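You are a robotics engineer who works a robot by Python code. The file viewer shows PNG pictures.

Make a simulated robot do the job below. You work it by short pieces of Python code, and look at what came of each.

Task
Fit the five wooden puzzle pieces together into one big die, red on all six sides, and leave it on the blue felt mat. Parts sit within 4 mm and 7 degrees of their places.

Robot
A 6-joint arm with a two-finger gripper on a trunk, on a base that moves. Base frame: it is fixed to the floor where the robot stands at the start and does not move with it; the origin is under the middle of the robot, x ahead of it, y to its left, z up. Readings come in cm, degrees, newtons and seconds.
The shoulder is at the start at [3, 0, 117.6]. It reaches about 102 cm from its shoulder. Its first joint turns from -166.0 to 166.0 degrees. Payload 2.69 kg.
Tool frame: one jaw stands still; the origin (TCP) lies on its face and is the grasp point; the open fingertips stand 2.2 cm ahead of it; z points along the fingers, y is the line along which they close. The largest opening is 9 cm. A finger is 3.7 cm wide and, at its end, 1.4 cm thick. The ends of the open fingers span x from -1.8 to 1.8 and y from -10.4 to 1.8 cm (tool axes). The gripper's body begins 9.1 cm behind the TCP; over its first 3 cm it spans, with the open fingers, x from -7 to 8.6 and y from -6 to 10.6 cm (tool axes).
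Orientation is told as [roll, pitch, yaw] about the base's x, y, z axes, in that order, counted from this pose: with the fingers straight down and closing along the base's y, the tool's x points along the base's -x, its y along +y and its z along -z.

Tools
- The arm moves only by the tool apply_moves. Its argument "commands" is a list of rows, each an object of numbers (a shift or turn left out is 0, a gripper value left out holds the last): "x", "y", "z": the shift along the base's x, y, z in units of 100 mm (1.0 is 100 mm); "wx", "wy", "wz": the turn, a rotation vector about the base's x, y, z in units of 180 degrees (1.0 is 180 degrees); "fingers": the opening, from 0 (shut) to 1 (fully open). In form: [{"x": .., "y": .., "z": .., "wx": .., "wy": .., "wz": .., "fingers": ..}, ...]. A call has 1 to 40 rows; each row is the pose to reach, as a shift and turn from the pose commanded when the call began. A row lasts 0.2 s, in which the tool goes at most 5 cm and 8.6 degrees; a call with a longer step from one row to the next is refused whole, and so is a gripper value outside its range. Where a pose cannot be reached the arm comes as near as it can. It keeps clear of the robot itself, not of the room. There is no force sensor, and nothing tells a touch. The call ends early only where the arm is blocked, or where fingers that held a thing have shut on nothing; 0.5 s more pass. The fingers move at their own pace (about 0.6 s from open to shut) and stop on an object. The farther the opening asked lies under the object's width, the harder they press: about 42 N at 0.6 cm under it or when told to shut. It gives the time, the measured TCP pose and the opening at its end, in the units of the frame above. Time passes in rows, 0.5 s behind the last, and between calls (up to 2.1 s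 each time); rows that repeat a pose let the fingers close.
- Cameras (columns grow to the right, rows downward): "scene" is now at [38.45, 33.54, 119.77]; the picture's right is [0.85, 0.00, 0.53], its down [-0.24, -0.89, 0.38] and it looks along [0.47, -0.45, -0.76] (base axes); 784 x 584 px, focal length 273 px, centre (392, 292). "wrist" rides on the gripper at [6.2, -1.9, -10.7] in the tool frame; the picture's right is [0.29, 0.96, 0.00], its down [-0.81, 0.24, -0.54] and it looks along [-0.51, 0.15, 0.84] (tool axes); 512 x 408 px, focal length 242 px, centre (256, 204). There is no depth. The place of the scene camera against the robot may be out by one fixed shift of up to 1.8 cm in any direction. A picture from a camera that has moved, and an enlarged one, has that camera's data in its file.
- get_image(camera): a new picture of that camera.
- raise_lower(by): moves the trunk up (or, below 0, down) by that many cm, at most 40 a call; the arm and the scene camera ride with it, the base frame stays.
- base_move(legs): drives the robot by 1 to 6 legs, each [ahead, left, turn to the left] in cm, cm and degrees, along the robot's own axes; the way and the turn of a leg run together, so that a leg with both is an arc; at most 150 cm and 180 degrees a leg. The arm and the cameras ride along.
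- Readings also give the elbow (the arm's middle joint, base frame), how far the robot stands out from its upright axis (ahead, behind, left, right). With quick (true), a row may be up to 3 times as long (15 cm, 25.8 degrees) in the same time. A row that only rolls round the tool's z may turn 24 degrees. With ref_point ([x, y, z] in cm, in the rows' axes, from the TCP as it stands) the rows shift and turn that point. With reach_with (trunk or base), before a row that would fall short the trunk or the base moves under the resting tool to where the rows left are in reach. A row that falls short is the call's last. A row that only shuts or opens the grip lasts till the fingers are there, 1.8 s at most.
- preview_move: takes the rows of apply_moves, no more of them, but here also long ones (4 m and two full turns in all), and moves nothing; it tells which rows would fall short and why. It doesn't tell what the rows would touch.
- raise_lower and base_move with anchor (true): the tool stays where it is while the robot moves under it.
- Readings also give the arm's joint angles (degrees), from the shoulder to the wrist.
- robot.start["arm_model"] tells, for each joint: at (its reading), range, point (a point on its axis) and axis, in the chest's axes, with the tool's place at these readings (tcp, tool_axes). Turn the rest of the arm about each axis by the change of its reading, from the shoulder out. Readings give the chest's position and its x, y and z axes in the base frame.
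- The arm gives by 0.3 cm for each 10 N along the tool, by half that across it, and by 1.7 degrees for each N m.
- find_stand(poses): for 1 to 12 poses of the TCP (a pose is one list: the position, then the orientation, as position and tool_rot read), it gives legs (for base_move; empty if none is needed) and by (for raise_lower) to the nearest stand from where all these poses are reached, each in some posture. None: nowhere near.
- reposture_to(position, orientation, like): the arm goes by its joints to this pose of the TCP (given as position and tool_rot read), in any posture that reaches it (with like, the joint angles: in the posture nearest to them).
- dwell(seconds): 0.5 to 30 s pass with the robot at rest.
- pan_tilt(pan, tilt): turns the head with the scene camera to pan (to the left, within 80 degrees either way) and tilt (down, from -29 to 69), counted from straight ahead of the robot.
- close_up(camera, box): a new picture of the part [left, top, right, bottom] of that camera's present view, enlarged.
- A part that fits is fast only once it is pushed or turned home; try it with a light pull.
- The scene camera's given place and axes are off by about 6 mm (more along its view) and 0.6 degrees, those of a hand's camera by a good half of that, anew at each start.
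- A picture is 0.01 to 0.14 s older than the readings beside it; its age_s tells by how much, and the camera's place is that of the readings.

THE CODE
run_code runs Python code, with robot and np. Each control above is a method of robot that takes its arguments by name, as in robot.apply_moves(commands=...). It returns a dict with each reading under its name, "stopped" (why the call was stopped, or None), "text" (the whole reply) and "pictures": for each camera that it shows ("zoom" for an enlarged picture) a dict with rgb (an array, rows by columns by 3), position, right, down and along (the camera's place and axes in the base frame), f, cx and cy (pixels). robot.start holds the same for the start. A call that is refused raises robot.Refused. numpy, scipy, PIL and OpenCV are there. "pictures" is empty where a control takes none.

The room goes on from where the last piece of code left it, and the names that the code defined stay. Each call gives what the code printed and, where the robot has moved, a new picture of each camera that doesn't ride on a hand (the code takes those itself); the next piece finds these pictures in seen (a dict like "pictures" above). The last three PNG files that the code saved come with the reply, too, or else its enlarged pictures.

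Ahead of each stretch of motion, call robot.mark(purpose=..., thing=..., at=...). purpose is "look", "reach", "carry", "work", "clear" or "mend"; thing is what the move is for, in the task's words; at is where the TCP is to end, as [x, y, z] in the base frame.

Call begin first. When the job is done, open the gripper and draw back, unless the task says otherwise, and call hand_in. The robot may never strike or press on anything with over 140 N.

Request:
begin()

```text
The code runs in /workdir/runs/start0.
t: 0.0
position: [32.47, 27.43, 112.99]
tool_rot: [-0.2, 0.1, 0.0]
finger_gap: 8.98
joint angles: [-43.0, 6.4, 0.0, 122.6, 0.0, 51.0, 43.0]
elbow: [9.14, 5.82, 157.39]
trunk travel left (down, up): [-24.5, 29.5]
robot x, y, heading: [-0.01, -0.11, 0.0]
stands out: [41.0, 27.0, 39.0, 27.0]
chest position: [0.27, 0.19, 117.67]
chest axes: [[1.0, 0.0, -0.0016], [0.0, 1.0, -0.0011], [0.0016, 0.0011, 1.0]]
head pan, tilt: [-32.0, 26.7]
at 0 s; pictures: scene
```

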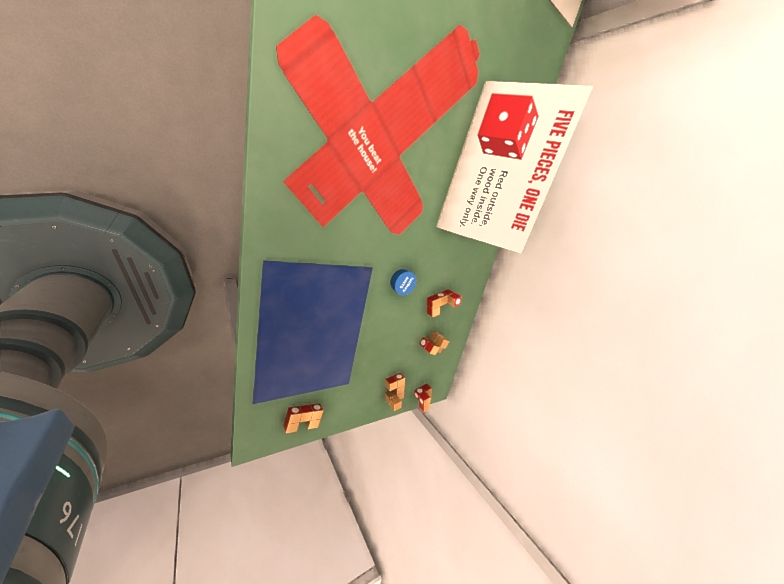

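```python
import json
for k,v in robot.start.items():
    if k!='pictures': print(k, v)
for k,p in robot.start['pictures'].items():
    print(k,{a:b for a,b in p.items() if a!='rgb'})
from PIL import Image
r=robot.close_up(camera='scene',box=[370,270,500,430])
print(r['text'])
p=r['pictures']['zoom'];print({a:b for a,b in p.items() if a!='rgb'},p['rgb'].shape)
Image.fromarray(p['rgb']).save('a.png')
r=robot.get_image(camera='wrist')
p=r['pictures']['wrist'];print({a:b for a,b in p.items() if a!='rgb'},p['rgb'].shape)
Image.fromarray(p['rgb']).save('b.png')
r=robot.close_up(camera='scene',box=[420,70,610,260])
Image.fromarray(r['pictures']['zoom']['rgb']).save('c.png')
```

```text
stopped None
text t: 0.0
position: [32.47, 27.43, 112.99]
tool_rot: [-0.2, 0.1, 0.0]
finger_gap: 8.98
joint angles: [-43.0, 6.4, 0.0, 122.6, 0.0, 51.0, 43.0]
elbow: [9.14, 5.82, 157.39]
trunk travel left (down, up): [-24.5, 29.5]
robot x, y, heading: [-0.01, -0.11, 0.0]
stands out: [41.0, 27.0, 39.0, 27.0]
chest position: [0.27, 0.19, 117.67]
chest axes: [[1.0, 0.0, -0.0016], [0.0, 1.0, -0.0011], [0.0016, 0.0011, 1.0]]
head pan, tilt: [-32.0, 26.7]
t 0.0
position [32.47, 27.43, 112.99]
tool_rot [-0.2, 0.1, 0.0]
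finger_gap 8.98
joint angles [-43.0, 6.4, 0.0, 122.6, 0.0, 51.0, 43.0]
elbow [9.14, 5.82, 157.39]
trunk travel left (down, up) [-24.5, 29.5]
robot x, y, heading [-0.01, -0.11, 0.0]
stands out [41.0, 27.0, 39.0, 27.0]
chest position [0.27, 0.19, 117.67]
chest axes [[1.0, 0.0, -0.0016], [0.0, 1.0, -0.0011], [0.0016, 0.0011, 1.0]]
head pan, tilt [-32.0, 26.7]
arm_model {'at': [-43.0, 6.37, 0.0, 122.65, -0.03, 50.95, 43.02], 'range': [[-164.0, 164.0], [-84.0, 118.0], [0.0, 0.0], [2.0, 147.0], [-164.0, 164.0], [-115.0, 115.0], [-172.0, 172.0]], 'point': [[2.84, -0.11, -17.24], [2.81, -0.13, 0.07], [3.78, 0.78, 12.17], [8.91, 5.58, 39.96], [17.55, 13.63, 35.51], [32.04, 27.13, 19.52], [32.06, 27.14, 12.52]], 'axis': [[0.0016, 0.0011, -1.0], [-0.682, 0.7314, -0.0003], [0.0, 0.0, 0.0], [-0.682, 0.7314, -0.0003], [0.5692, 0.5305, -0.6281], [-0.6822, 0.7312, -0.0007], [0.0022, 0.0011, -1.0]], 'slides': [False, False, False, False, False, False, False], 'tcp': [32.09, 27.16, -4.28], 'tool_axes': [[-1.0, 0.0, -0.0022], [0.0, 1.0, 0.0011], [0.0022, 0.0011, -1.0]]}
scene {'position': array([ 38.45,  33.54, 119.77]), 'right': array([8.482e-01, 6.000e-04, 5.297e-01]), 'down': array([-0.2377, -0.8933,  0.3816]), 'along': array([ 0.4734, -0.4496, -0.7575]), 'f': 273.0, 'cx': 392.0, 'cy': 292.0, 'age_s': 0.047}
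wrist {'position': array([ 26.27,  25.57, 123.8 ]), 'right': array([-2.881e-01,  9.576e-01,  3.000e-04]), 'down': array([0.8093, 0.2434, 0.5346]), 'along': array([ 0.5119,  0.1542, -0.845 ]), 'f': 241.6, 'cx': 256.0, 'cy': 204.0, 'age_s': 0.023}
3.65 times; it has an f, cx and cy of its own
{'position': array([ 38.45,  33.54, 119.77]), 'right': array([8.482e-01, 6.000e-04, 5.297e-01]), 'down': array([-0.2377, -0.8933,  0.3816]), 'along': array([ 0.4734, -0.4496, -0.7575]), 'f': 996.5, 'cx': 235.1, 'cy': 80.3, 'age_s': 0.047} (584, 784, 3)
{'position': array([ 26.27,  25.57, 123.8 ]), 'right': array([-2.881e-01,  9.576e-01,  3.000e-04]), 'down': array([0.8093, 0.2434, 0.5346]), 'along': array([ 0.5119,  0.1542, -0.845 ]), 'f': 241.6, 'cx': 256.0, 'cy': 204.0, 'age_s': 0.023} (408, 512, 3)
at 0 s; pictures: a.png, b.png, c.png
```

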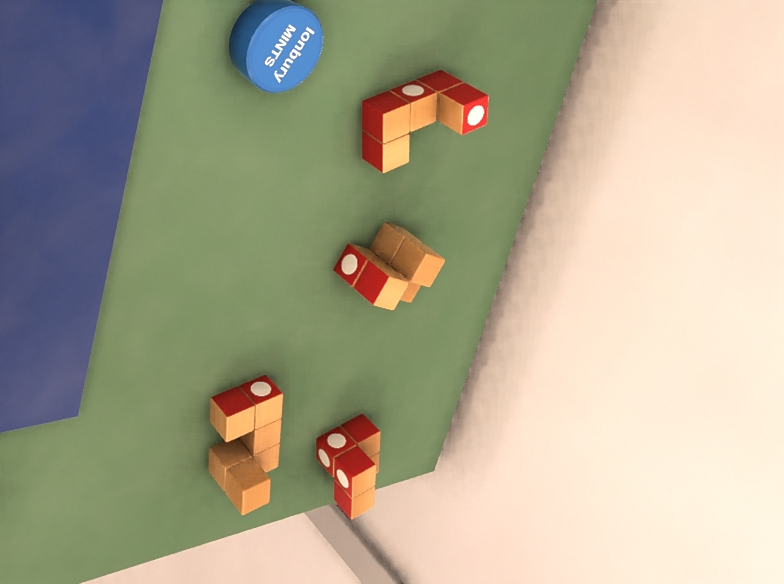

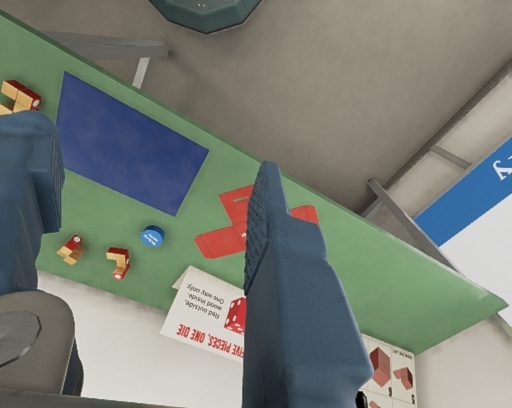

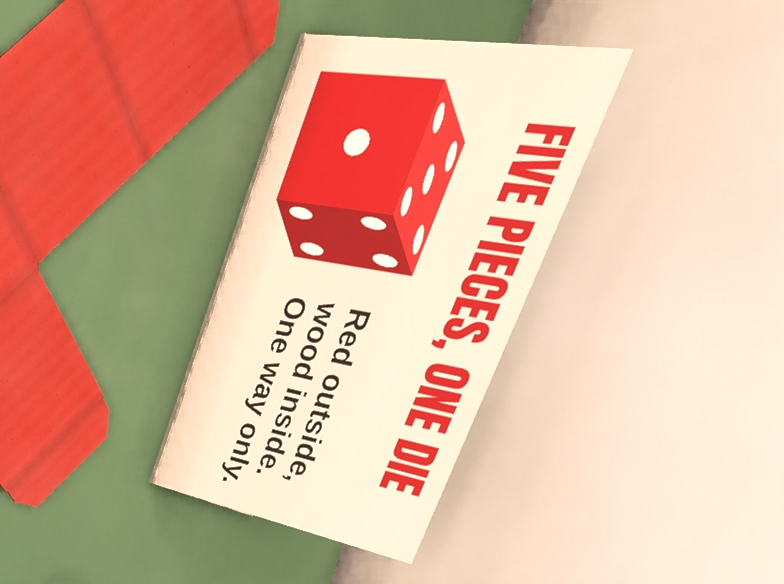

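```python
import cv2, pickle
def zoom(cam,box,name=None):
    r=robot.close_up(camera=cam,box=[float(b) for b in box]); p=r['pictures']['zoom']
    if name: Image.fromarray(p['rgb']).save(name)
    return p
def zc(cam,cx,cy,w,name=None):
    h=w*(584/784 if cam=='scene' else 408/512)
    return zoom(cam,[cx-w/2,cy-h/2,cx+w/2,cy+h/2],name)
Z0={}
for n,(cx,cy) in dict(A=(444,302),B=(434,343),C=(395,392),D=(424,398),E=(304,418)).items():
    Z0[n]=zc('scene',cx,cy,70)
    print(n,Z0[n]['f'])
Image.fromarray(np.vstack([np.hstack([Z0['A']['rgb'],Z0['B']['rgb']]),np.hstack([Z0['C']['rgb'],Z0['D']['rgb']])])).save('a.png')
Image.fromarray(Z0['E']['rgb']).save('b.png')
zc('wrist',390,368,100,'c.png')
S0=robot.start['pictures']['scene']; W0=robot.get_image(camera='wrist')['pictures']['wrist']
```

```text
A 3054.3
B 3054.3
C 3054.3
D 3054.3
E 3054.3
at 0 s; pictures: a.png, b.png, c.png
```

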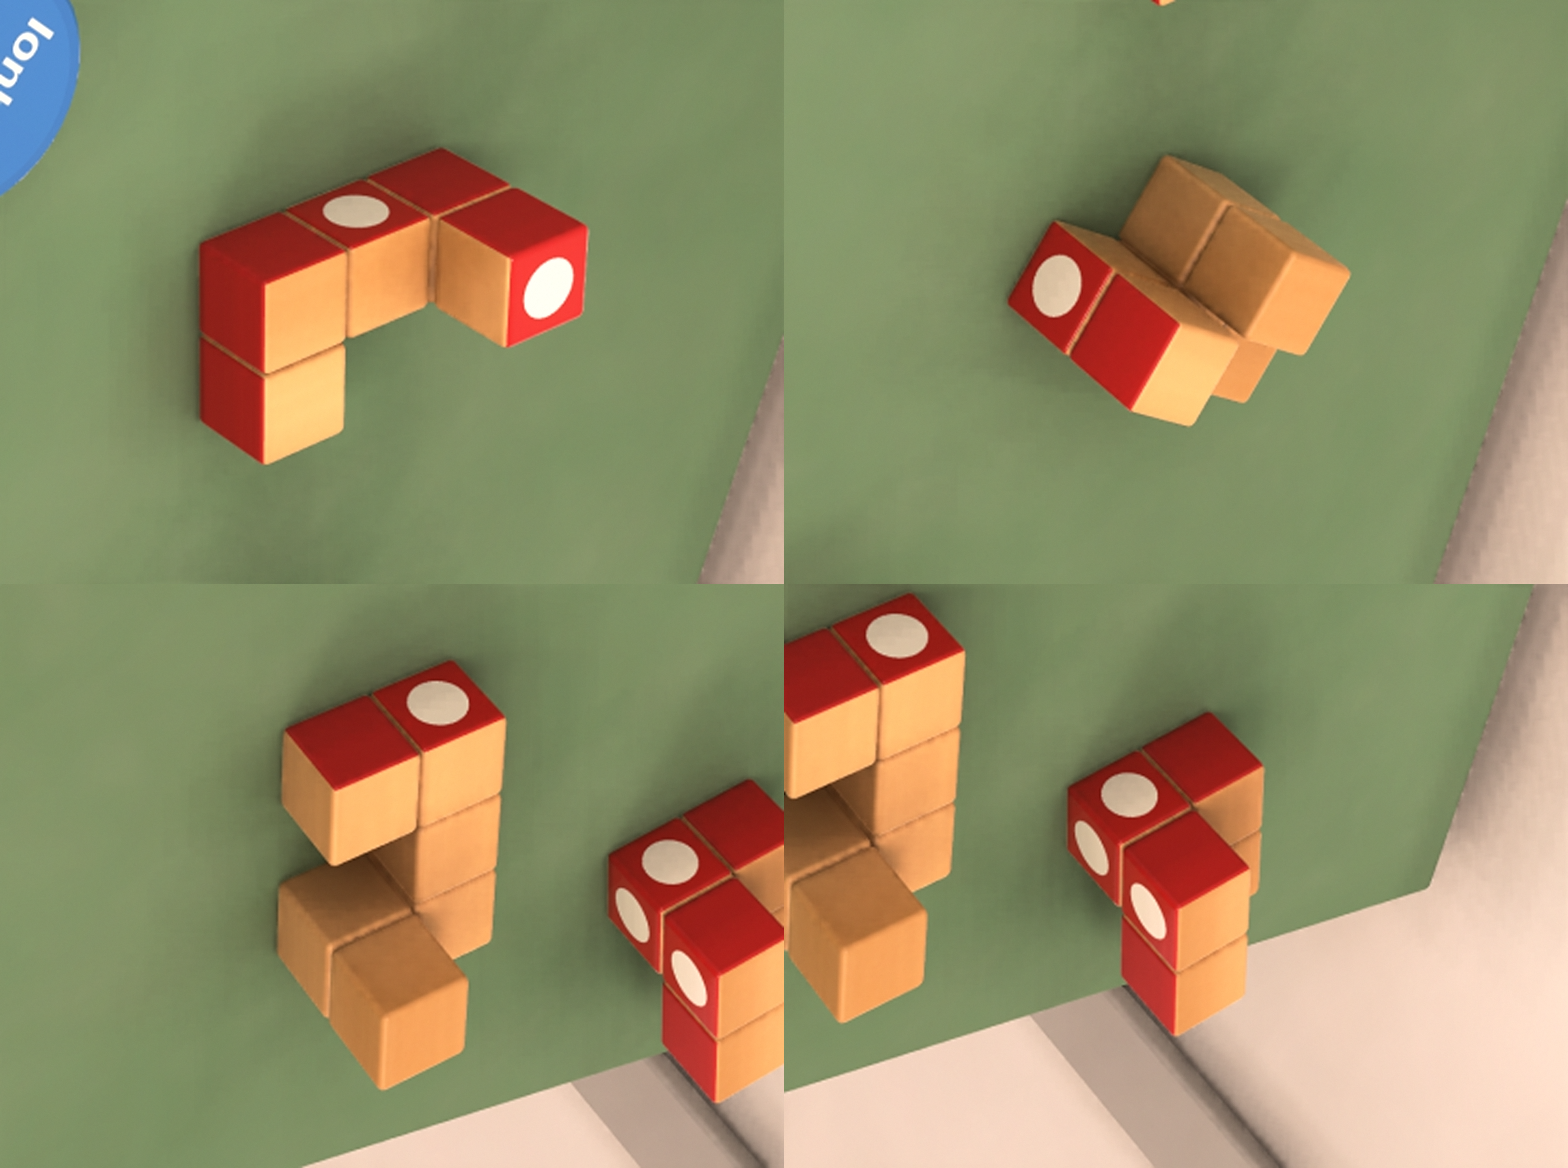

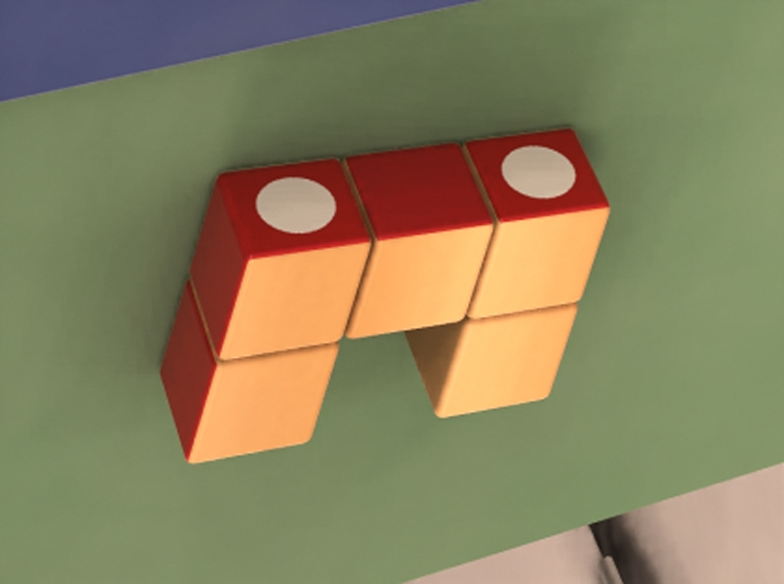

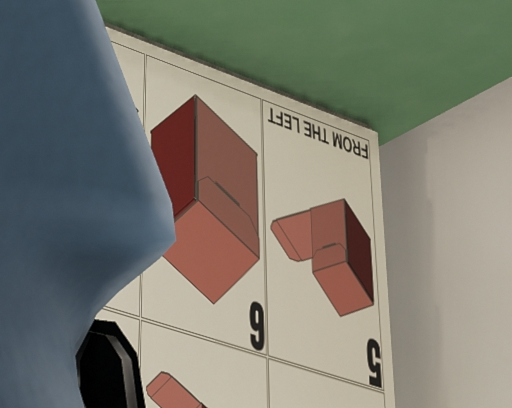

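```python
def ray(p,u,v):
    d=np.array(p['along'])+np.array(p['right'])*(u-p['cx'])/p['f']+np.array(p['down'])*(v-p['cy'])/p['f']
    return np.array(p['position'],float),d/np.linalg.norm(d)
def onz(p,u,v,z):
    o,d=ray(p,u,v); return o+d*(z-o[2])/d[2]
def proj(p,X):
    X=np.asarray(X,float)-np.array(p['position'])
    z=X@np.array(p['along'])
    return np.stack([p['cx']+p['f']*(X@np.array(p['right']))/z,p['cy']+p['f']*(X@np.array(p['down']))/z],-1)
def tri(rays):
    A=np.zeros((3,3));b=np.zeros(3)
    for o,d in rays:
        M=np.eye(3)-np.outer(d,d);A+=M;b+=M@o
    X=np.linalg.solve(A,b)
    return X,[np.linalg.norm(np.cross(X-o,d)) for o,d in rays]
np.set_printoptions(precision=2,suppress=True,linewidth=160)
for s,w in [((263.5,261),(209,150.5)),((372.5,267),(174.5,216)),((253,403.5),(64.5,71)),((403,282),(152,237))]:
    print(tri([ray(S0,*s),ray(W0,*w)]))
Wz={}
for n,(cx,cy) in dict(A=(119,262),B=(71,249),E=(30,97)).items():
    Wz[n]=zc('wrist',cx,cy,60)
Image.fromarray(np.hstack([Wz[n]['rgb'] for n in 'ABE'])).save('a.png')
```

```text
(array([41.76, 22.14, 85.42]), [np.float64(0.0015439354054925015), np.float64(0.0015439354054841356)])
(array([56.37, 18.35, 85.71]), [np.float64(0.11069738055597907), np.float64(0.11069738055598743)])
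(array([36.31,  0.25, 84.42]), [np.float64(0.21195500171364187), np.float64(0.2119550017136387)])
(array([61.08, 15.22, 87.38]), [np.float64(0.347082054912054), np.float64(0.34708205491204985)])
at 0 s; pictures: a.png
```

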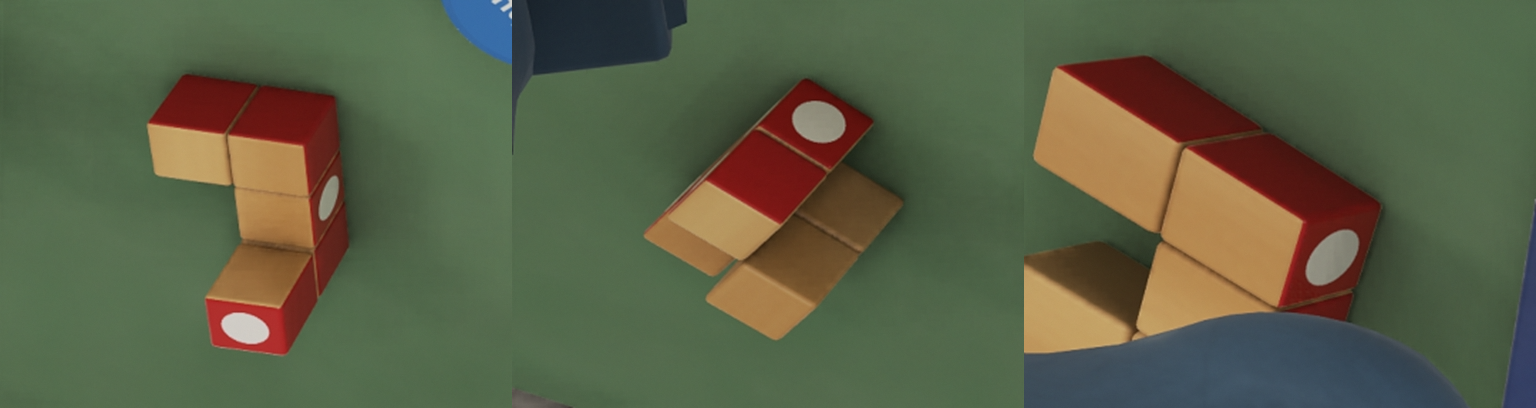

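```python
from scipy.optimize import least_squares
from scipy.spatial.transform import Rotation as Rot
def Rz(a): 
    a=np.radians(a);return np.array([[np.cos(a),-np.sin(a),0],[np.sin(a),np.cos(a),0],[0,0,1]])
corr=dict(
A=[((0,2,0),(201,243)),((0,2,1),(265,282)),((0,0,0),(200,420)),((0,0,1),(265,465)),((1,0,1),(345,431)),((3,2,0),(441,148)),((3,2,2),(588,225)),((2,2,2),(511,260)),((2,1,2),(507,348)),((3,1,2),(583,315))],
E=[((0,2,0),(219,173)),((0,2,1),(250,258)),((3,2,0),(572,127)),((3,2,1),(610,207)),((0,0,0),(160,372)),((0,0,1),(189,464)),((1,0,1),(311,442)),((2,0,1),(439,419)),((3,0,1),(549,399))],
C=[((0,3,0),(284,730-584)),((0,3,1),(333,790-584)),((2,3,0),(453,660-584)),((2,3,1),(506,717-584)),((0,2,1),(331,866-584)),((2,0,1),(492,941-584)),((0,0,2),(383,1091-584)),((1,0,2),(465,1051-584)),((1,1,2),(468,981-584)),((0,0,0),(277,950-584))],
)
def fitlat(c,p,zt=85,s=None):
    L=np.array([a for a,b in c],float);U=np.array([b for a,b in c],float)
    x0=onz(p,*U[0],zt)
    best=None
    for y0 in range(0,360,60):
        f=lambda q:(proj(p,(L*(q[3] if s is None else s))@Rz(q[2]).T+[q[0],q[1],zt])-U).ravel()
        r=least_squares(f,[x0[0],x0[1],y0,2],bounds=([-1e3,-1e3,-1e3,0.5],[1e3,1e3,1e3,5]))
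        if best is None or r.cost<best.cost:best=r
    return best.x,np.sqrt(np.mean(best.fun**2))
for n in corr: print(n,fitlat(corr[n],Z0[n]))
corr['D']=[((0,2,0),(1068-784,788-584)),((2,2,0),(1211-784,711-584)),((2,2,1),(1264-784,767-584)),((0,2,2),(1180-784,908-584)),((1,2,2),(1250-784,867-584)),((0,0,2),(1176-784,1036-584)),((1,0,2),(1245-784,997-584)),((0,0,1),(1121-784,975-584))]
corr['B']=[((0,1,0),(1057-784,220)),((0,0,0),(1008-784,299)),((0,1,2),(1180-784,322)),((0,0,2),(1131-784,409)),((1,0,2),(1192-784,427)),((1,1,2),(1240-784,342)),((1,2,0),(1166-784,154)),((1,2,2),(1293-784,252)),((2,2,2),(1352-784,272)),((2,1,2),(1304-784,355))]
for n in 'BD': print(n,fitlat(corr[n],Z0[n]))
for uv in [(263.5,261),(372.5,267),(349,384),(253,403.5),(232,465),(447,399),(403,282)]: print(onz(S0,*uv,85))
```

```text
A (array([ 68.1 ,   6.18, 364.26,   1.78]), np.float64(1.9398039982395108))
E (array([ 39.33,  -5.79, 337.31,   1.78]), np.float64(1.8788526309601379))
C (array([ 58.41, -11.08,  -2.29,   1.78]), np.float64(2.4248099745504974))
B (array([ 66.58,  -0.48, -33.99,   1.76]), np.float64(1.7908034506247503))
D (array([ 66.15, -16.41, 362.16,   1.77]), np.float64(1.4270464882913907))
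[41.8 22.  85. ]
[56.65 18.14 85.  ]
[51.13 -3.1  85.  ]
[36.23  1.03 85.  ]
[31.11 -9.22 85.  ]
[ 76.68 -21.93  85.  ]
[62.38 14.22 85.  ]
at 0 s; pictures: none, as the robot has not moved
```

```python
pose0={n:fitlat(corr[n],Z0[n])[0] for n in corr}
cells=dict(A=[(0,0,0),(0,1,0),(1,1,0),(2,1,0),(2,1,1)],
E=[(0,0,0),(0,1,0),(1,1,0),(2,1,0),(2,0,0)],
C=[(0,2,0),(1,2,0),(1,1,0),(1,0,0),(0,0,0),(0,0,1)],
B=[(0,0,0),(0,0,1),(1,1,0),(1,1,1),(1,0,0),(2,0,0)],
D=[(0,1,0),(1,1,0),(0,1,1),(0,0,1),(1,0,0)])
DIRS=[(1,0,0),(-1,0,0),(0,1,0),(0,-1,0),(0,0,1),(0,0,-1)]
def facequad(c,d):
    c=np.array(c,float)+.5;d=np.array(d,float);ax=int(np.argmax(abs(d)))
    u=np.eye(3)[(ax+1)%3]*.5;v=np.eye(3)[(ax+2)%3]*.5
    m=c+d*.5
    return np.array([m-u-v,m+u-v,m+u+v,m-u+v])
def render(p,items,img=None,alpha=0.0):
    # items: (cells,R,t,s)
    H,W=p['rgb'].shape[:2]
    lab=np.zeros((H,W,3),np.uint8);F=[]
    for cs,R,t,s in items:
        S=set(map(tuple,cs))
        for c in cs:
            for d in DIRS:
                if tuple(np.add(c,d)) in S: continue
                Q=facequad(c,d)*s@R.T+t
                if (R@np.array(d))@(p['position']-Q.mean(0))<=0: continue
                F.append((np.linalg.norm(p['position']-Q.mean(0)),Q))
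    for _,Q in sorted(F,key=lambda a:-a[0]):
        uv=np.round(proj(p,Q)*16).astype(np.int32)
        cv2.fillPoly(lab,[uv],(0,0,0),shift=4);cv2.polylines(lab,[uv],True,(0,255,255),1,cv2.LINE_AA,shift=4)
    im=p['rgb'].copy() if img is None else img
    a=lab[...,1:2]/255.
    return (im*(1-a)+a*np.array([0,255,255])).astype(np.uint8)
def it(n,q=None):
    q=pose0[n] if q is None else q
    return (cells[n],Rz(q[2]),np.array([q[0],q[1],85]),q[3])
ims={n:render(Z0[n],[it(n)]) for n in cells}
Image.fromarray(np.vstack([np.hstack([ims['A'],ims['B']]),np.hstack([ims['C'],ims['D']])])).save('a.png')
Image.fromarray(np.hstack([render(Wz[n],[it(n)]) for n in 'ABE'])).save('b.png')
```

```text
at 0 s; pictures: a.png, b.png
```

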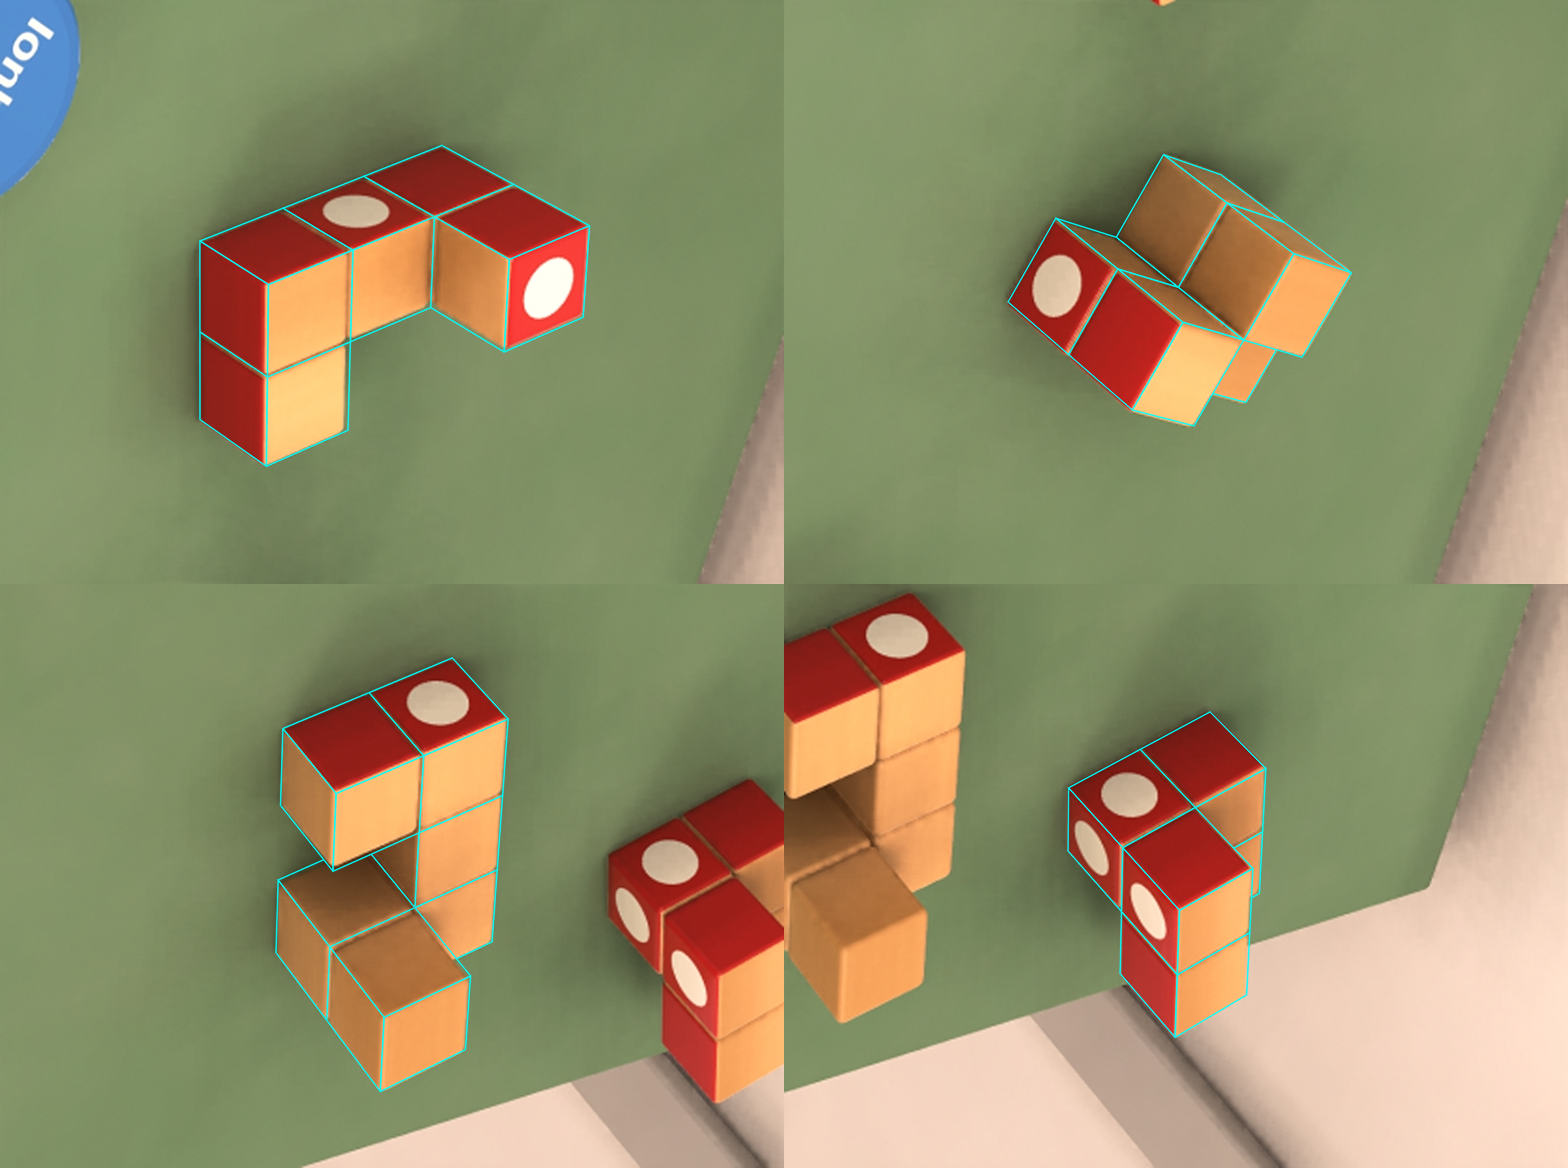

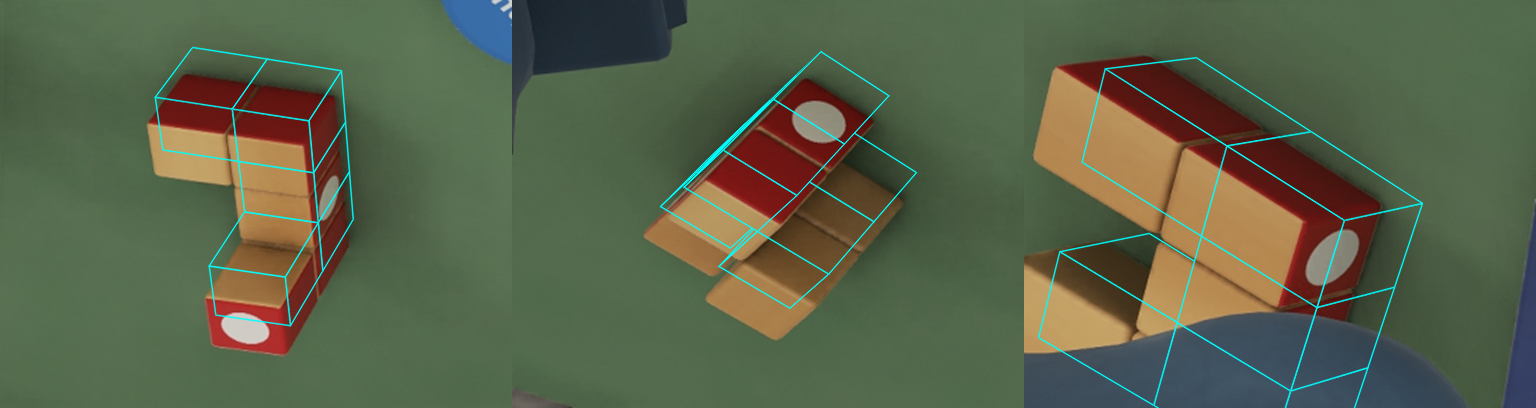

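```python
import itertools
ROTS=[np.round(m).astype(int) for m in Rot.create_group('O').as_matrix()]
mi,pi,pj,mj,pk,mk=(-1,0,0),(1,0,0),(0,1,0),(0,-1,0),(0,0,1),(0,0,-1)
known=dict(
A=[((0,0,0),mi,1),((0,1,0),mi,1),((0,1,0),pj,1),((1,1,0),pj,2),((2,1,0),pj,1),((2,1,1),pj,1),((2,1,1),pk,2),((0,0,0),pk,0)],
E=[((0,0,0),mi,1),((0,1,0),mi,1),((0,1,0),pj,2),((1,1,0),pj,1),((2,1,0),pj,2),((0,0,0),pk,0)],
C=[((0,2,0),pj,1),((1,2,0),pj,2),((0,2,0),mi,0),((0,0,1),pk,0)],
B=[((0,0,0),mi,2),((0,0,1),mi,1),((0,0,1),pk,0),((1,1,0),pj,0)],
D=[((0,1,0),mi,2),((0,1,0),pj,2),((1,1,0),pj,1),((0,1,1),mi,2),((0,1,1),pj,1),((0,0,1),mi,1),((0,0,1),pk,0)])
def placements(n,usecol=True):
    out=[]
    for R in ROTS:
        c=np.array(cells[n])@R.T
        for t in itertools.product(range(-4,7),repeat=3):
            cc=c+t
            if cc.min()<0 or cc.max()>2: continue
            ok=True
            for (cell,d,col) in known[n]:
                q=R@(np.array(cell)+d)+t
                if usecol and (q.min()<0 or q.max()>2)!=(col>0): ok=False
            if ok: out.append((R,np.array(t),frozenset(map(tuple,cc.tolist()))))
    return out
PL={n:placements(n) for n in cells}
print({n:len(PL[n]) for n in PL})
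PL['C']=[p for p in PL['C'] if (p[0]==np.eye(3)).all()]
sols=[]
def rec(names,used,cur):
    if not names: sols.append(dict(cur));return
    n=names[0]
    for p in PL[n]:
        if not(p[2]&used): rec(names[1:],used|p[2],cur+[(n,p)])
rec('CBDAE',frozenset(),[])
print(len(sols))
for s in sols:
    G=np.full((3,3,3),'.')
    pips={}
    for n,(R,t,cs) in s.items():
        for c in cs:G[c]=n
        print(n,R.tolist(),t)
        for cell,d,col in known[n]:
            if col: pips.setdefault(tuple((R@d).tolist()),[]).append((tuple((R@cell+t).tolist()),col-1))
    for k in range(3):
        print('layer',k);print(G[::-1,::-1,k])
    for k,v in pips.items():print(k,v)
```

```text
{'A': 24, 'E': 48, 'C': 24, 'B': 24, 'D': 24}
1
C [[1, 0, 0], [0, 1, 0], [0, 0, 1]] [1 0 0]
B [[0, 1, 0], [-1, 0, 0], [0, 0, 1]] [0 2 0]
D [[1, 0, 0], [0, -1, 0], [0, 0, -1]] [0 1 2]
A [[0, 1, 0], [-1, 0, 0], [0, 0, 1]] [1 2 1]
E [[-1, 0, 0], [0, 1, 0], [0, 0, -1]] [2 1 2]
layer 0
[['C' 'C' 'C']
 ['C' 'B' 'C']
 ['B' 'B' 'B']]
layer 1
[['A' 'A' 'A']
 ['A' 'B' 'C']
 ['B' 'D' 'D']]
layer 2
[['E' 'E' 'A']
 ['E' 'D' 'D']
 ['E' 'E' 'D']]
(0, 1, 0) [((1, 2, 0), 0), ((2, 2, 0), 1), ((0, 2, 0), 1), ((0, 2, 1), 0), ((1, 2, 1), 0), ((2, 2, 1), 0), ((2, 2, 2), 1), ((1, 2, 2), 0), ((0, 2, 2), 1)]
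(-1, 0, 0) [((0, 0, 2), 1), ((0, 0, 1), 1), ((0, 1, 1), 0)]
(0, -1, 0) [((0, 0, 2), 1), ((1, 0, 2), 0), ((0, 0, 1), 0)]
(1, 0, 0) [((2, 2, 1), 0), ((2, 1, 1), 1), ((2, 0, 1), 0), ((2, 0, 2), 0), ((2, 1, 2), 0), ((2, 2, 2), 0)]
(0, 0, 1) [((2, 0, 2), 1)]
at 0 s; pictures: none, as the robot has not moved
```

```python
sol=sols[0]
tiles=[[zoom('wrist',[x,y,x+171,y+136])['rgb'] for x in (0,171,341)] for y in (0,136,272)]
Image.fromarray(np.vstack([np.hstack(t) for t in tiles])).save('a.png')
for uv in [(100,497),(230,458)]: print('floor line right wall',onz(S0,*uv,0))
for uv in [(447,399),(490,278),(577,28)]: print('table back',onz(S0,*uv,85))
for uv in [(437,228),(484,81)]: print('card foot',onz(S0,*uv,85))
print(tri([ray(S0,521,252),ray(W0,160,334)]),tri([ray(S0,437,228),ray(W0,191,265)]))
zoom('scene',[200,330,540,584],'b.png')
print([m for m in dir(robot) if not m.startswith('_')])
```

```text
floor line right wall [-32.24 -95.87   0.  ]
floor line right wall [  13.57 -108.1     0.  ]
table back [ 76.68 -21.93  85.  ]
table back [85.25  9.63 85.  ]
table back [96.34 52.32 85.  ]
card foot [69.07 22.55 85.  ]
card foot [75.97 43.13 85.  ]
(array([72.59, 21.52, 99.06]), [np.float64(0.3934868517166802), np.float64(0.3934868517167067)]) (array([66.67, 23.42, 87.69]), [np.float64(0.02713442841370579), np.float64(0.02713442841372809)])
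['Refused', 'start']
at 0 s; pictures: a.png, b.png
```

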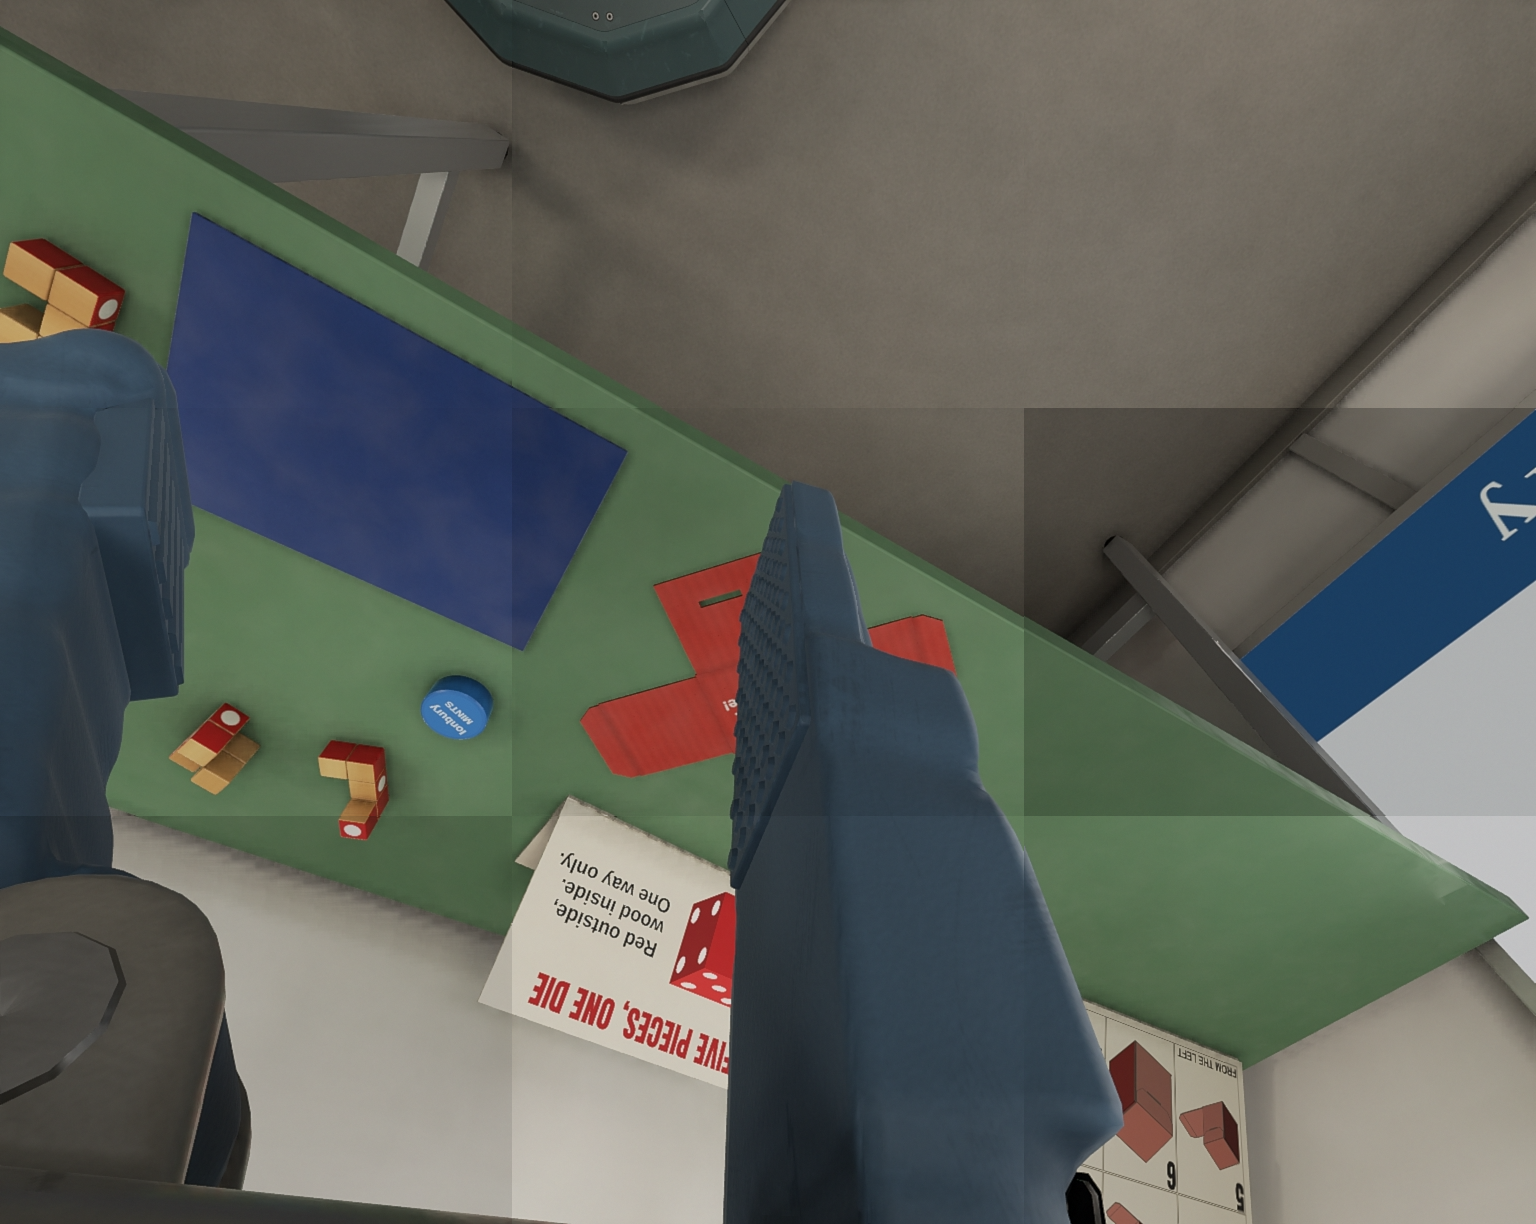

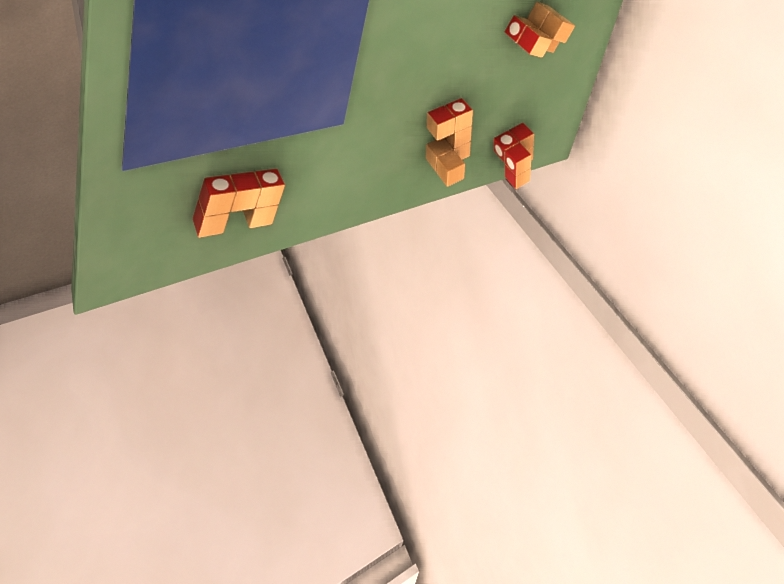

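```python
R0=np.diag([-1.,1,-1])
def Rtool(rpy): return Rot.from_euler('xyz',rpy,degrees=True).as_matrix()@R0
def rpy(R): return Rot.from_matrix(R@R0.T).as_euler('xyz',degrees=True)
st=robot.start
Rt=Rtool(st['tool_rot']);pt=np.array(st['position'])
def totool(p,Rt,pt):
    q=dict(p);q['position']=Rt.T@(p['position']-pt)
    for k in('right','down','along'):q[k]=Rt.T@p[k]
    return q
WT=totool(W0,Rt,pt);print({k:np.round(v,4).tolist() for k,v in WT.items() if k!='rgb'})
def onplane(p,u,v,ax,val):
    o,d=ray(p,u,v);return o+d*(val-o[ax])/d[ax]
for name,uv in dict(m1=(85,507),m2=(143,509),m3=(158,397),m4=(183,682),m5=(130,700),m6=(95,410),mtip=(100,330),mtip2=(160,370),mfar=(193,545),f1=(793,482),f2=(830,490),f3=(806,720),f4=(735,885),f5=(868,645),f6=(950,672),f7=(978,775),f8=(1122,1120),f9=(742,610)).items():
    u,v=np.array(uv)/2.994
    print(name,[onplane(WT,u,v,0,x) for x in (1.8,1.4,0,-1.4)],'y0',onplane(WT,u,v,1,0))
zoom('wrist',[220,150,330,310],'a.png');zoom('wrist',[0,100,110,260],'b.png')
r=robot.get_image(camera='wrist');print(r.keys(),r['text'])
```

```text
{'position': [6.2189, -1.8977, -10.7926], 'right': [0.2881, 0.9576, -0.0031], 'down': [-0.8084, 0.2415, -0.5369], 'along': [-0.5134, 0.1571, 0.8436], 'f': 241.6, 'cx': 256.0, 'cy': 204.0, 'age_s': 0.023}
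m1 [array([ 1.8 , -7.05, -4.69]), array([ 1.4 , -7.52, -4.14]), array([ 0.  , -9.15, -2.21]), array([ -1.4 , -10.78,  -0.27])] y0 [  7.85  -0.   -13.04]
m2 [array([ 1.8 , -6.69, -4.51]), array([ 1.4 , -7.12, -3.94]), array([ 0.  , -8.64, -1.95]), array([ -1.4 , -10.15,   0.05])] y0 [  7.97  -0.   -13.28]
m3 [array([ 1.8 , -8.05, -2.2 ]), array([ 1.4 , -8.61, -1.42]), array([  0.  , -10.56,   1.3 ]), array([ -1.4 , -12.51,   4.02])] y0 [  7.58   0.   -13.44]
m4 [array([ 1.8 , -5.06, -6.55]), array([ 1.4 , -5.35, -6.16]), array([ 0.  , -6.35, -4.82]), array([-1.4 , -7.36, -3.47])] y0 [  8.87   0.   -13.34]
m5 [array([ 1.8 , -5.24, -6.81]), array([ 1.4 , -5.54, -6.45]), array([ 0.  , -6.6 , -5.19]), array([-1.4 , -7.66, -3.93])] y0 [  8.73   0.   -13.05]
m6 [array([ 1.8 , -8.24, -2.89]), array([ 1.4 , -8.82, -2.17]), array([  0.  , -10.83,   0.33]), array([ -1.4 , -12.84,   2.84])] y0 [  7.54   0.   -13.16]
mtip [array([ 1.8 , -9.68, -0.77]), array([  1.4 , -10.38,   0.14]), array([  0.  , -12.85,   3.31]), array([ -1.4 , -15.31,   6.49])] y0 [  7.3    0.   -13.24]
mtip2 [array([ 1.8 , -8.5 , -1.47]), array([ 1.4 , -9.1 , -0.63]), array([  0.  , -11.19,   2.33]), array([ -1.4 , -13.28,   5.28])] y0 [  7.49   0.   -13.47]
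mfar [array([ 1.8 , -6.02, -4.88]), array([ 1.4 , -6.4 , -4.34]), array([ 0.  , -7.7 , -2.47]), array([-1.4 , -9.01, -0.59])] y0 [  8.25   0.   -13.51]
f1 [array([ 1.8 , -0.06,  0.77]), array([1.4 , 0.11, 1.82]), array([0.  , 0.69, 5.48]), array([-1.4 ,  1.27,  9.14])] y0 [1.66 0.   1.14]
f2 [array([1.8 , 0.62, 0.88]), array([1.4 , 0.84, 1.94]), array([0.  , 1.64, 5.64]), array([-1.4 ,  2.44,  9.34])] y0 [ 2.88 -0.   -1.98]
f3 [array([ 1.8 , -0.14, -5.36]), array([ 1.4 ,  0.01, -4.86]), array([ 0.  ,  0.57, -3.14]), array([-1.4 ,  1.13, -1.42])] y0 [ 1.44  0.   -4.91]
f4 [array([ 1.8 , -0.8 , -7.39]), array([ 1.4 , -0.7 , -7.09]), array([ 0.  , -0.35, -6.01]), array([-1.4 , -0.  , -4.93])] y0 [-1.41  0.   -4.93]
f5 [array([ 1.8 ,  0.72, -3.72]), array([ 1.4 ,  0.96, -3.08]), array([ 0.  ,  1.79, -0.84]), array([-1.4 ,  2.62,  1.4 ])] y0 [ 3.02  0.   -5.67]
f6 [array([ 1.8 ,  1.76, -3.87]), array([ 1.4 ,  2.09, -3.24]), array([ 0.  ,  3.24, -1.05]), array([-1.4 ,  4.4 ,  1.15])] y0 [ 3.92 -0.   -7.19]
f7 [array([ 1.8 ,  1.65, -5.59]), array([ 1.4 ,  1.97, -5.12]), array([ 0.  ,  3.1 , -3.48]), array([-1.4 ,  4.22, -1.83])] y0 [ 3.86  0.   -8.01]
f8 [array([ 1.8 ,  1.85, -8.61]), array([ 1.4 ,  2.19, -8.42]), array([ 0.  ,  3.38, -7.73]), array([-1.4 ,  4.56, -7.03])] y0 [ 3.98  0.   -9.69]
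f9 [array([ 1.8 , -0.84, -3.65]), array([ 1.4 , -0.75, -3.  ]), array([ 0.  , -0.42, -0.74]), array([-1.4 , -0.08,  1.52])] y0 [-1.74  0.    2.08]
dict_keys(['stopped', 'text', 'taken', 'pictures']) taken
at 0 s; pictures: a.png, b.png
```

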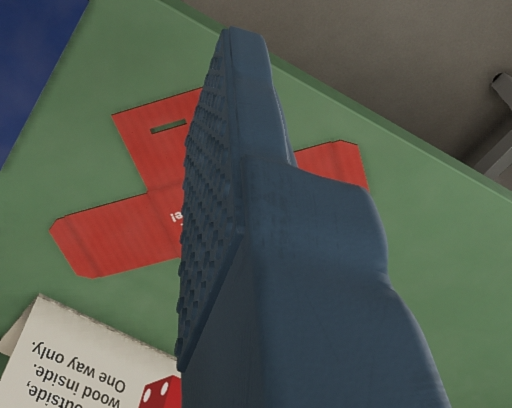

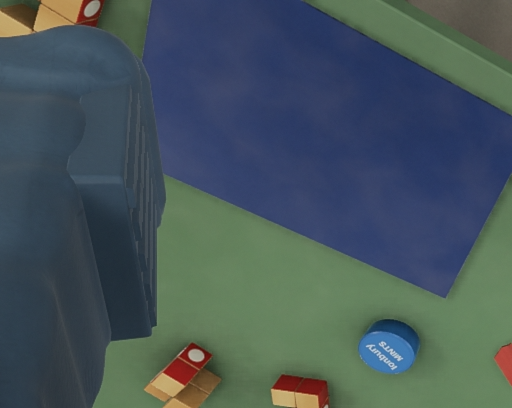

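```python
from scipy.spatial.transform import Slerp
CMD=dict(p=np.array(st['position'],float),R=Rtool([0,0,0]),g=1.0)
LAST=dict(st);LOG=[]
def rows_for(poses):
    rows=[]
    for p,R,g in poses:
        d=(np.array(p)-CMD['p'])/10;w=Rot.from_matrix(R@CMD['R'].T).as_rotvec()/np.pi
        r=dict(x=float(d[0]),y=float(d[1]),z=float(d[2]),wx=float(w[0]),wy=float(w[1]),wz=float(w[2]))
        if g is not None:r['fingers']=float(np.clip(g,0,1))
        rows.append(r)
    return rows
def ang(Ra,Rb): return np.degrees(Rot.from_matrix(Rb@Ra.T).magnitude())
def seg(a,b,v=3.5,w=7.5,n=None,ease=False):
    (pa,Ra,ga),(pb,Rb,gb)=a,b
    pa=np.array(pa,float);pb=np.array(pb,float)
    m=max(np.linalg.norm(pb-pa)/v,ang(Ra,Rb)/w)
    if ease:
        k=max(int(np.ceil(m-1)),0);steps=np.array([.5]+[1]*k+[.5])
    else: steps=np.ones(n or max(1,int(np.ceil(m))))
    ts=np.cumsum(steps)/steps.sum();rv=Rot.from_matrix(Rb@Ra.T).as_rotvec()
    return [(pa+(pb-pa)*t,Rot.from_rotvec(rv*t).as_matrix()@Ra,gb) for t in ts]
def here(): return (CMD['p'].copy(),CMD['R'].copy(),CMD['g'])
def run(poses,**kw):
    global LAST
    r=robot.apply_moves(commands=rows_for(poses),**kw)
    CMD['p']=np.array(poses[-1][0],float);CMD['R']=poses[-1][1]
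    gs=[g for _,_,g in poses if g is not None]
    if gs:CMD['g']=gs[-1]
    LAST=r;LOG.append((here(),{k:v for k,v in r.items() if k!='pictures'}))
    print('t',r['t'],'stopped',r['stopped'],'pos',r['position'],'rot',r['tool_rot'],'gap',r['finger_gap'],'J',r['joint angles'])
    print('  meas-cmd',np.array(r['position'])-CMD['p'],np.degrees(Rot.from_matrix(Rtool(r['tool_rot'])@CMD['R'].T).as_rotvec()),'chest',r['chest position'])
    if r['stopped']:print(r['text'])
    return r
OBS={}
def snap(tag):
    o=dict(cmd=here(),p=np.array(LAST['position']),R=Rtool(LAST['tool_rot']),rd={k:v for k,v in LAST.items() if k!='pictures'},z={})
    o['w']=robot.get_image(camera='wrist')['pictures']['wrist'];o['s']=robot.get_image(camera='scene')['pictures']['scene']
    OBS[tag]=o;return o
def zat(o,cam,X,size,key=None):
    p=o[cam[0]];uv=proj(p,X);dist=(np.array(X)-p['position'])@p['along']
    H,W=p['rgb'].shape[:2]
    w=min(size*p['f']/dist*W/H,W);h=w*H/W
    cx=np.clip(uv[0],w/2,W-w/2);cy=np.clip(uv[1],h/2,H-h/2)
    z=zc(cam,cx,cy,w)
    if key:o['z'][(cam[0],key)]=z
    return z
def cen(n):
    cs,R,t,s=it(n);c=np.array(cs);return R@((c.min(0)+c.max(0)+1)/2*s)+t
o=snap('start')
for n in 'ABE':o['z'][('w',n)]=Wz[n]
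for n in 'ABCDE':o['z'][('s',n)]=Z0[n]
o['z'][('w','fix')]=zoom('wrist',[220,150,330,310]);o['z'][('w','mov')]=zoom('wrist',[0,100,110,260])
hoverC=(np.array([59.35,-9.0,95.5]),Rtool([0,0,-2.3]),0.42)
mid=(CMD['p']+(hoverC[0]-CMD['p'])*0.55,Rtool([0,0,-1.2]),0.6)
print(robot.preview_move(commands=rows_for([mid,hoverC]))['text'])
robot.mark(purpose='reach',thing='first wooden puzzle piece (U with a knob)',at=[59.35,-9.2,89.5])
r=run(seg(here(),mid,ease=True));print(r['text'],r['pictures'].keys())
o=snap('mid1')
Image.fromarray(o['w']['rgb']).resize((1024,816)).save('a.png')
Image.fromarray(zat(o,'scene',o['p']+[0,-2,5],24,'hand')['rgb']).save('b.png')
```

```text
every row is in reach
t 3.0 stopped None pos [47.06, 7.37, 103.52] rot [0.1, -0.1, -1.0] gap 5.41 J [-9.4, 20.3, 0.0, 121.0, -0.1, 38.3, 10.5]
  meas-cmd [-0.19 -0.02  0.15] [ 0.1 -0.1  0.2] chest [0.26, 0.13, 117.55]
t: 3.0
position: [47.06, 7.37, 103.52]
tool_rot: [0.1, -0.1, -1.0]
finger_gap: 5.41
joint angles: [-9.4, 20.3, 0.0, 121.0, -0.1, 38.3, 10.5]
elbow: [20.51, 2.76, 154.36]
joints allow a turn about the tool's z of: [160.0, -180.0]
trunk travel left (down, up): [-24.5, 29.5]
robot x, y, heading: [-0.01, -0.11, 0.0]
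stands out: [55.7, 27.0, 27.0, 27.0]
chest position: [0.26, 0.13, 117.55]
chest axes: [[1.0, 0.0, -0.0025], [0.0, 1.0, -0.0004], [0.0025, 0.0004, 1.0]]
head pan, tilt: [-32.0, 26.7] dict_keys([])
at 3 s; pictures: scene, a.png, b.png
```

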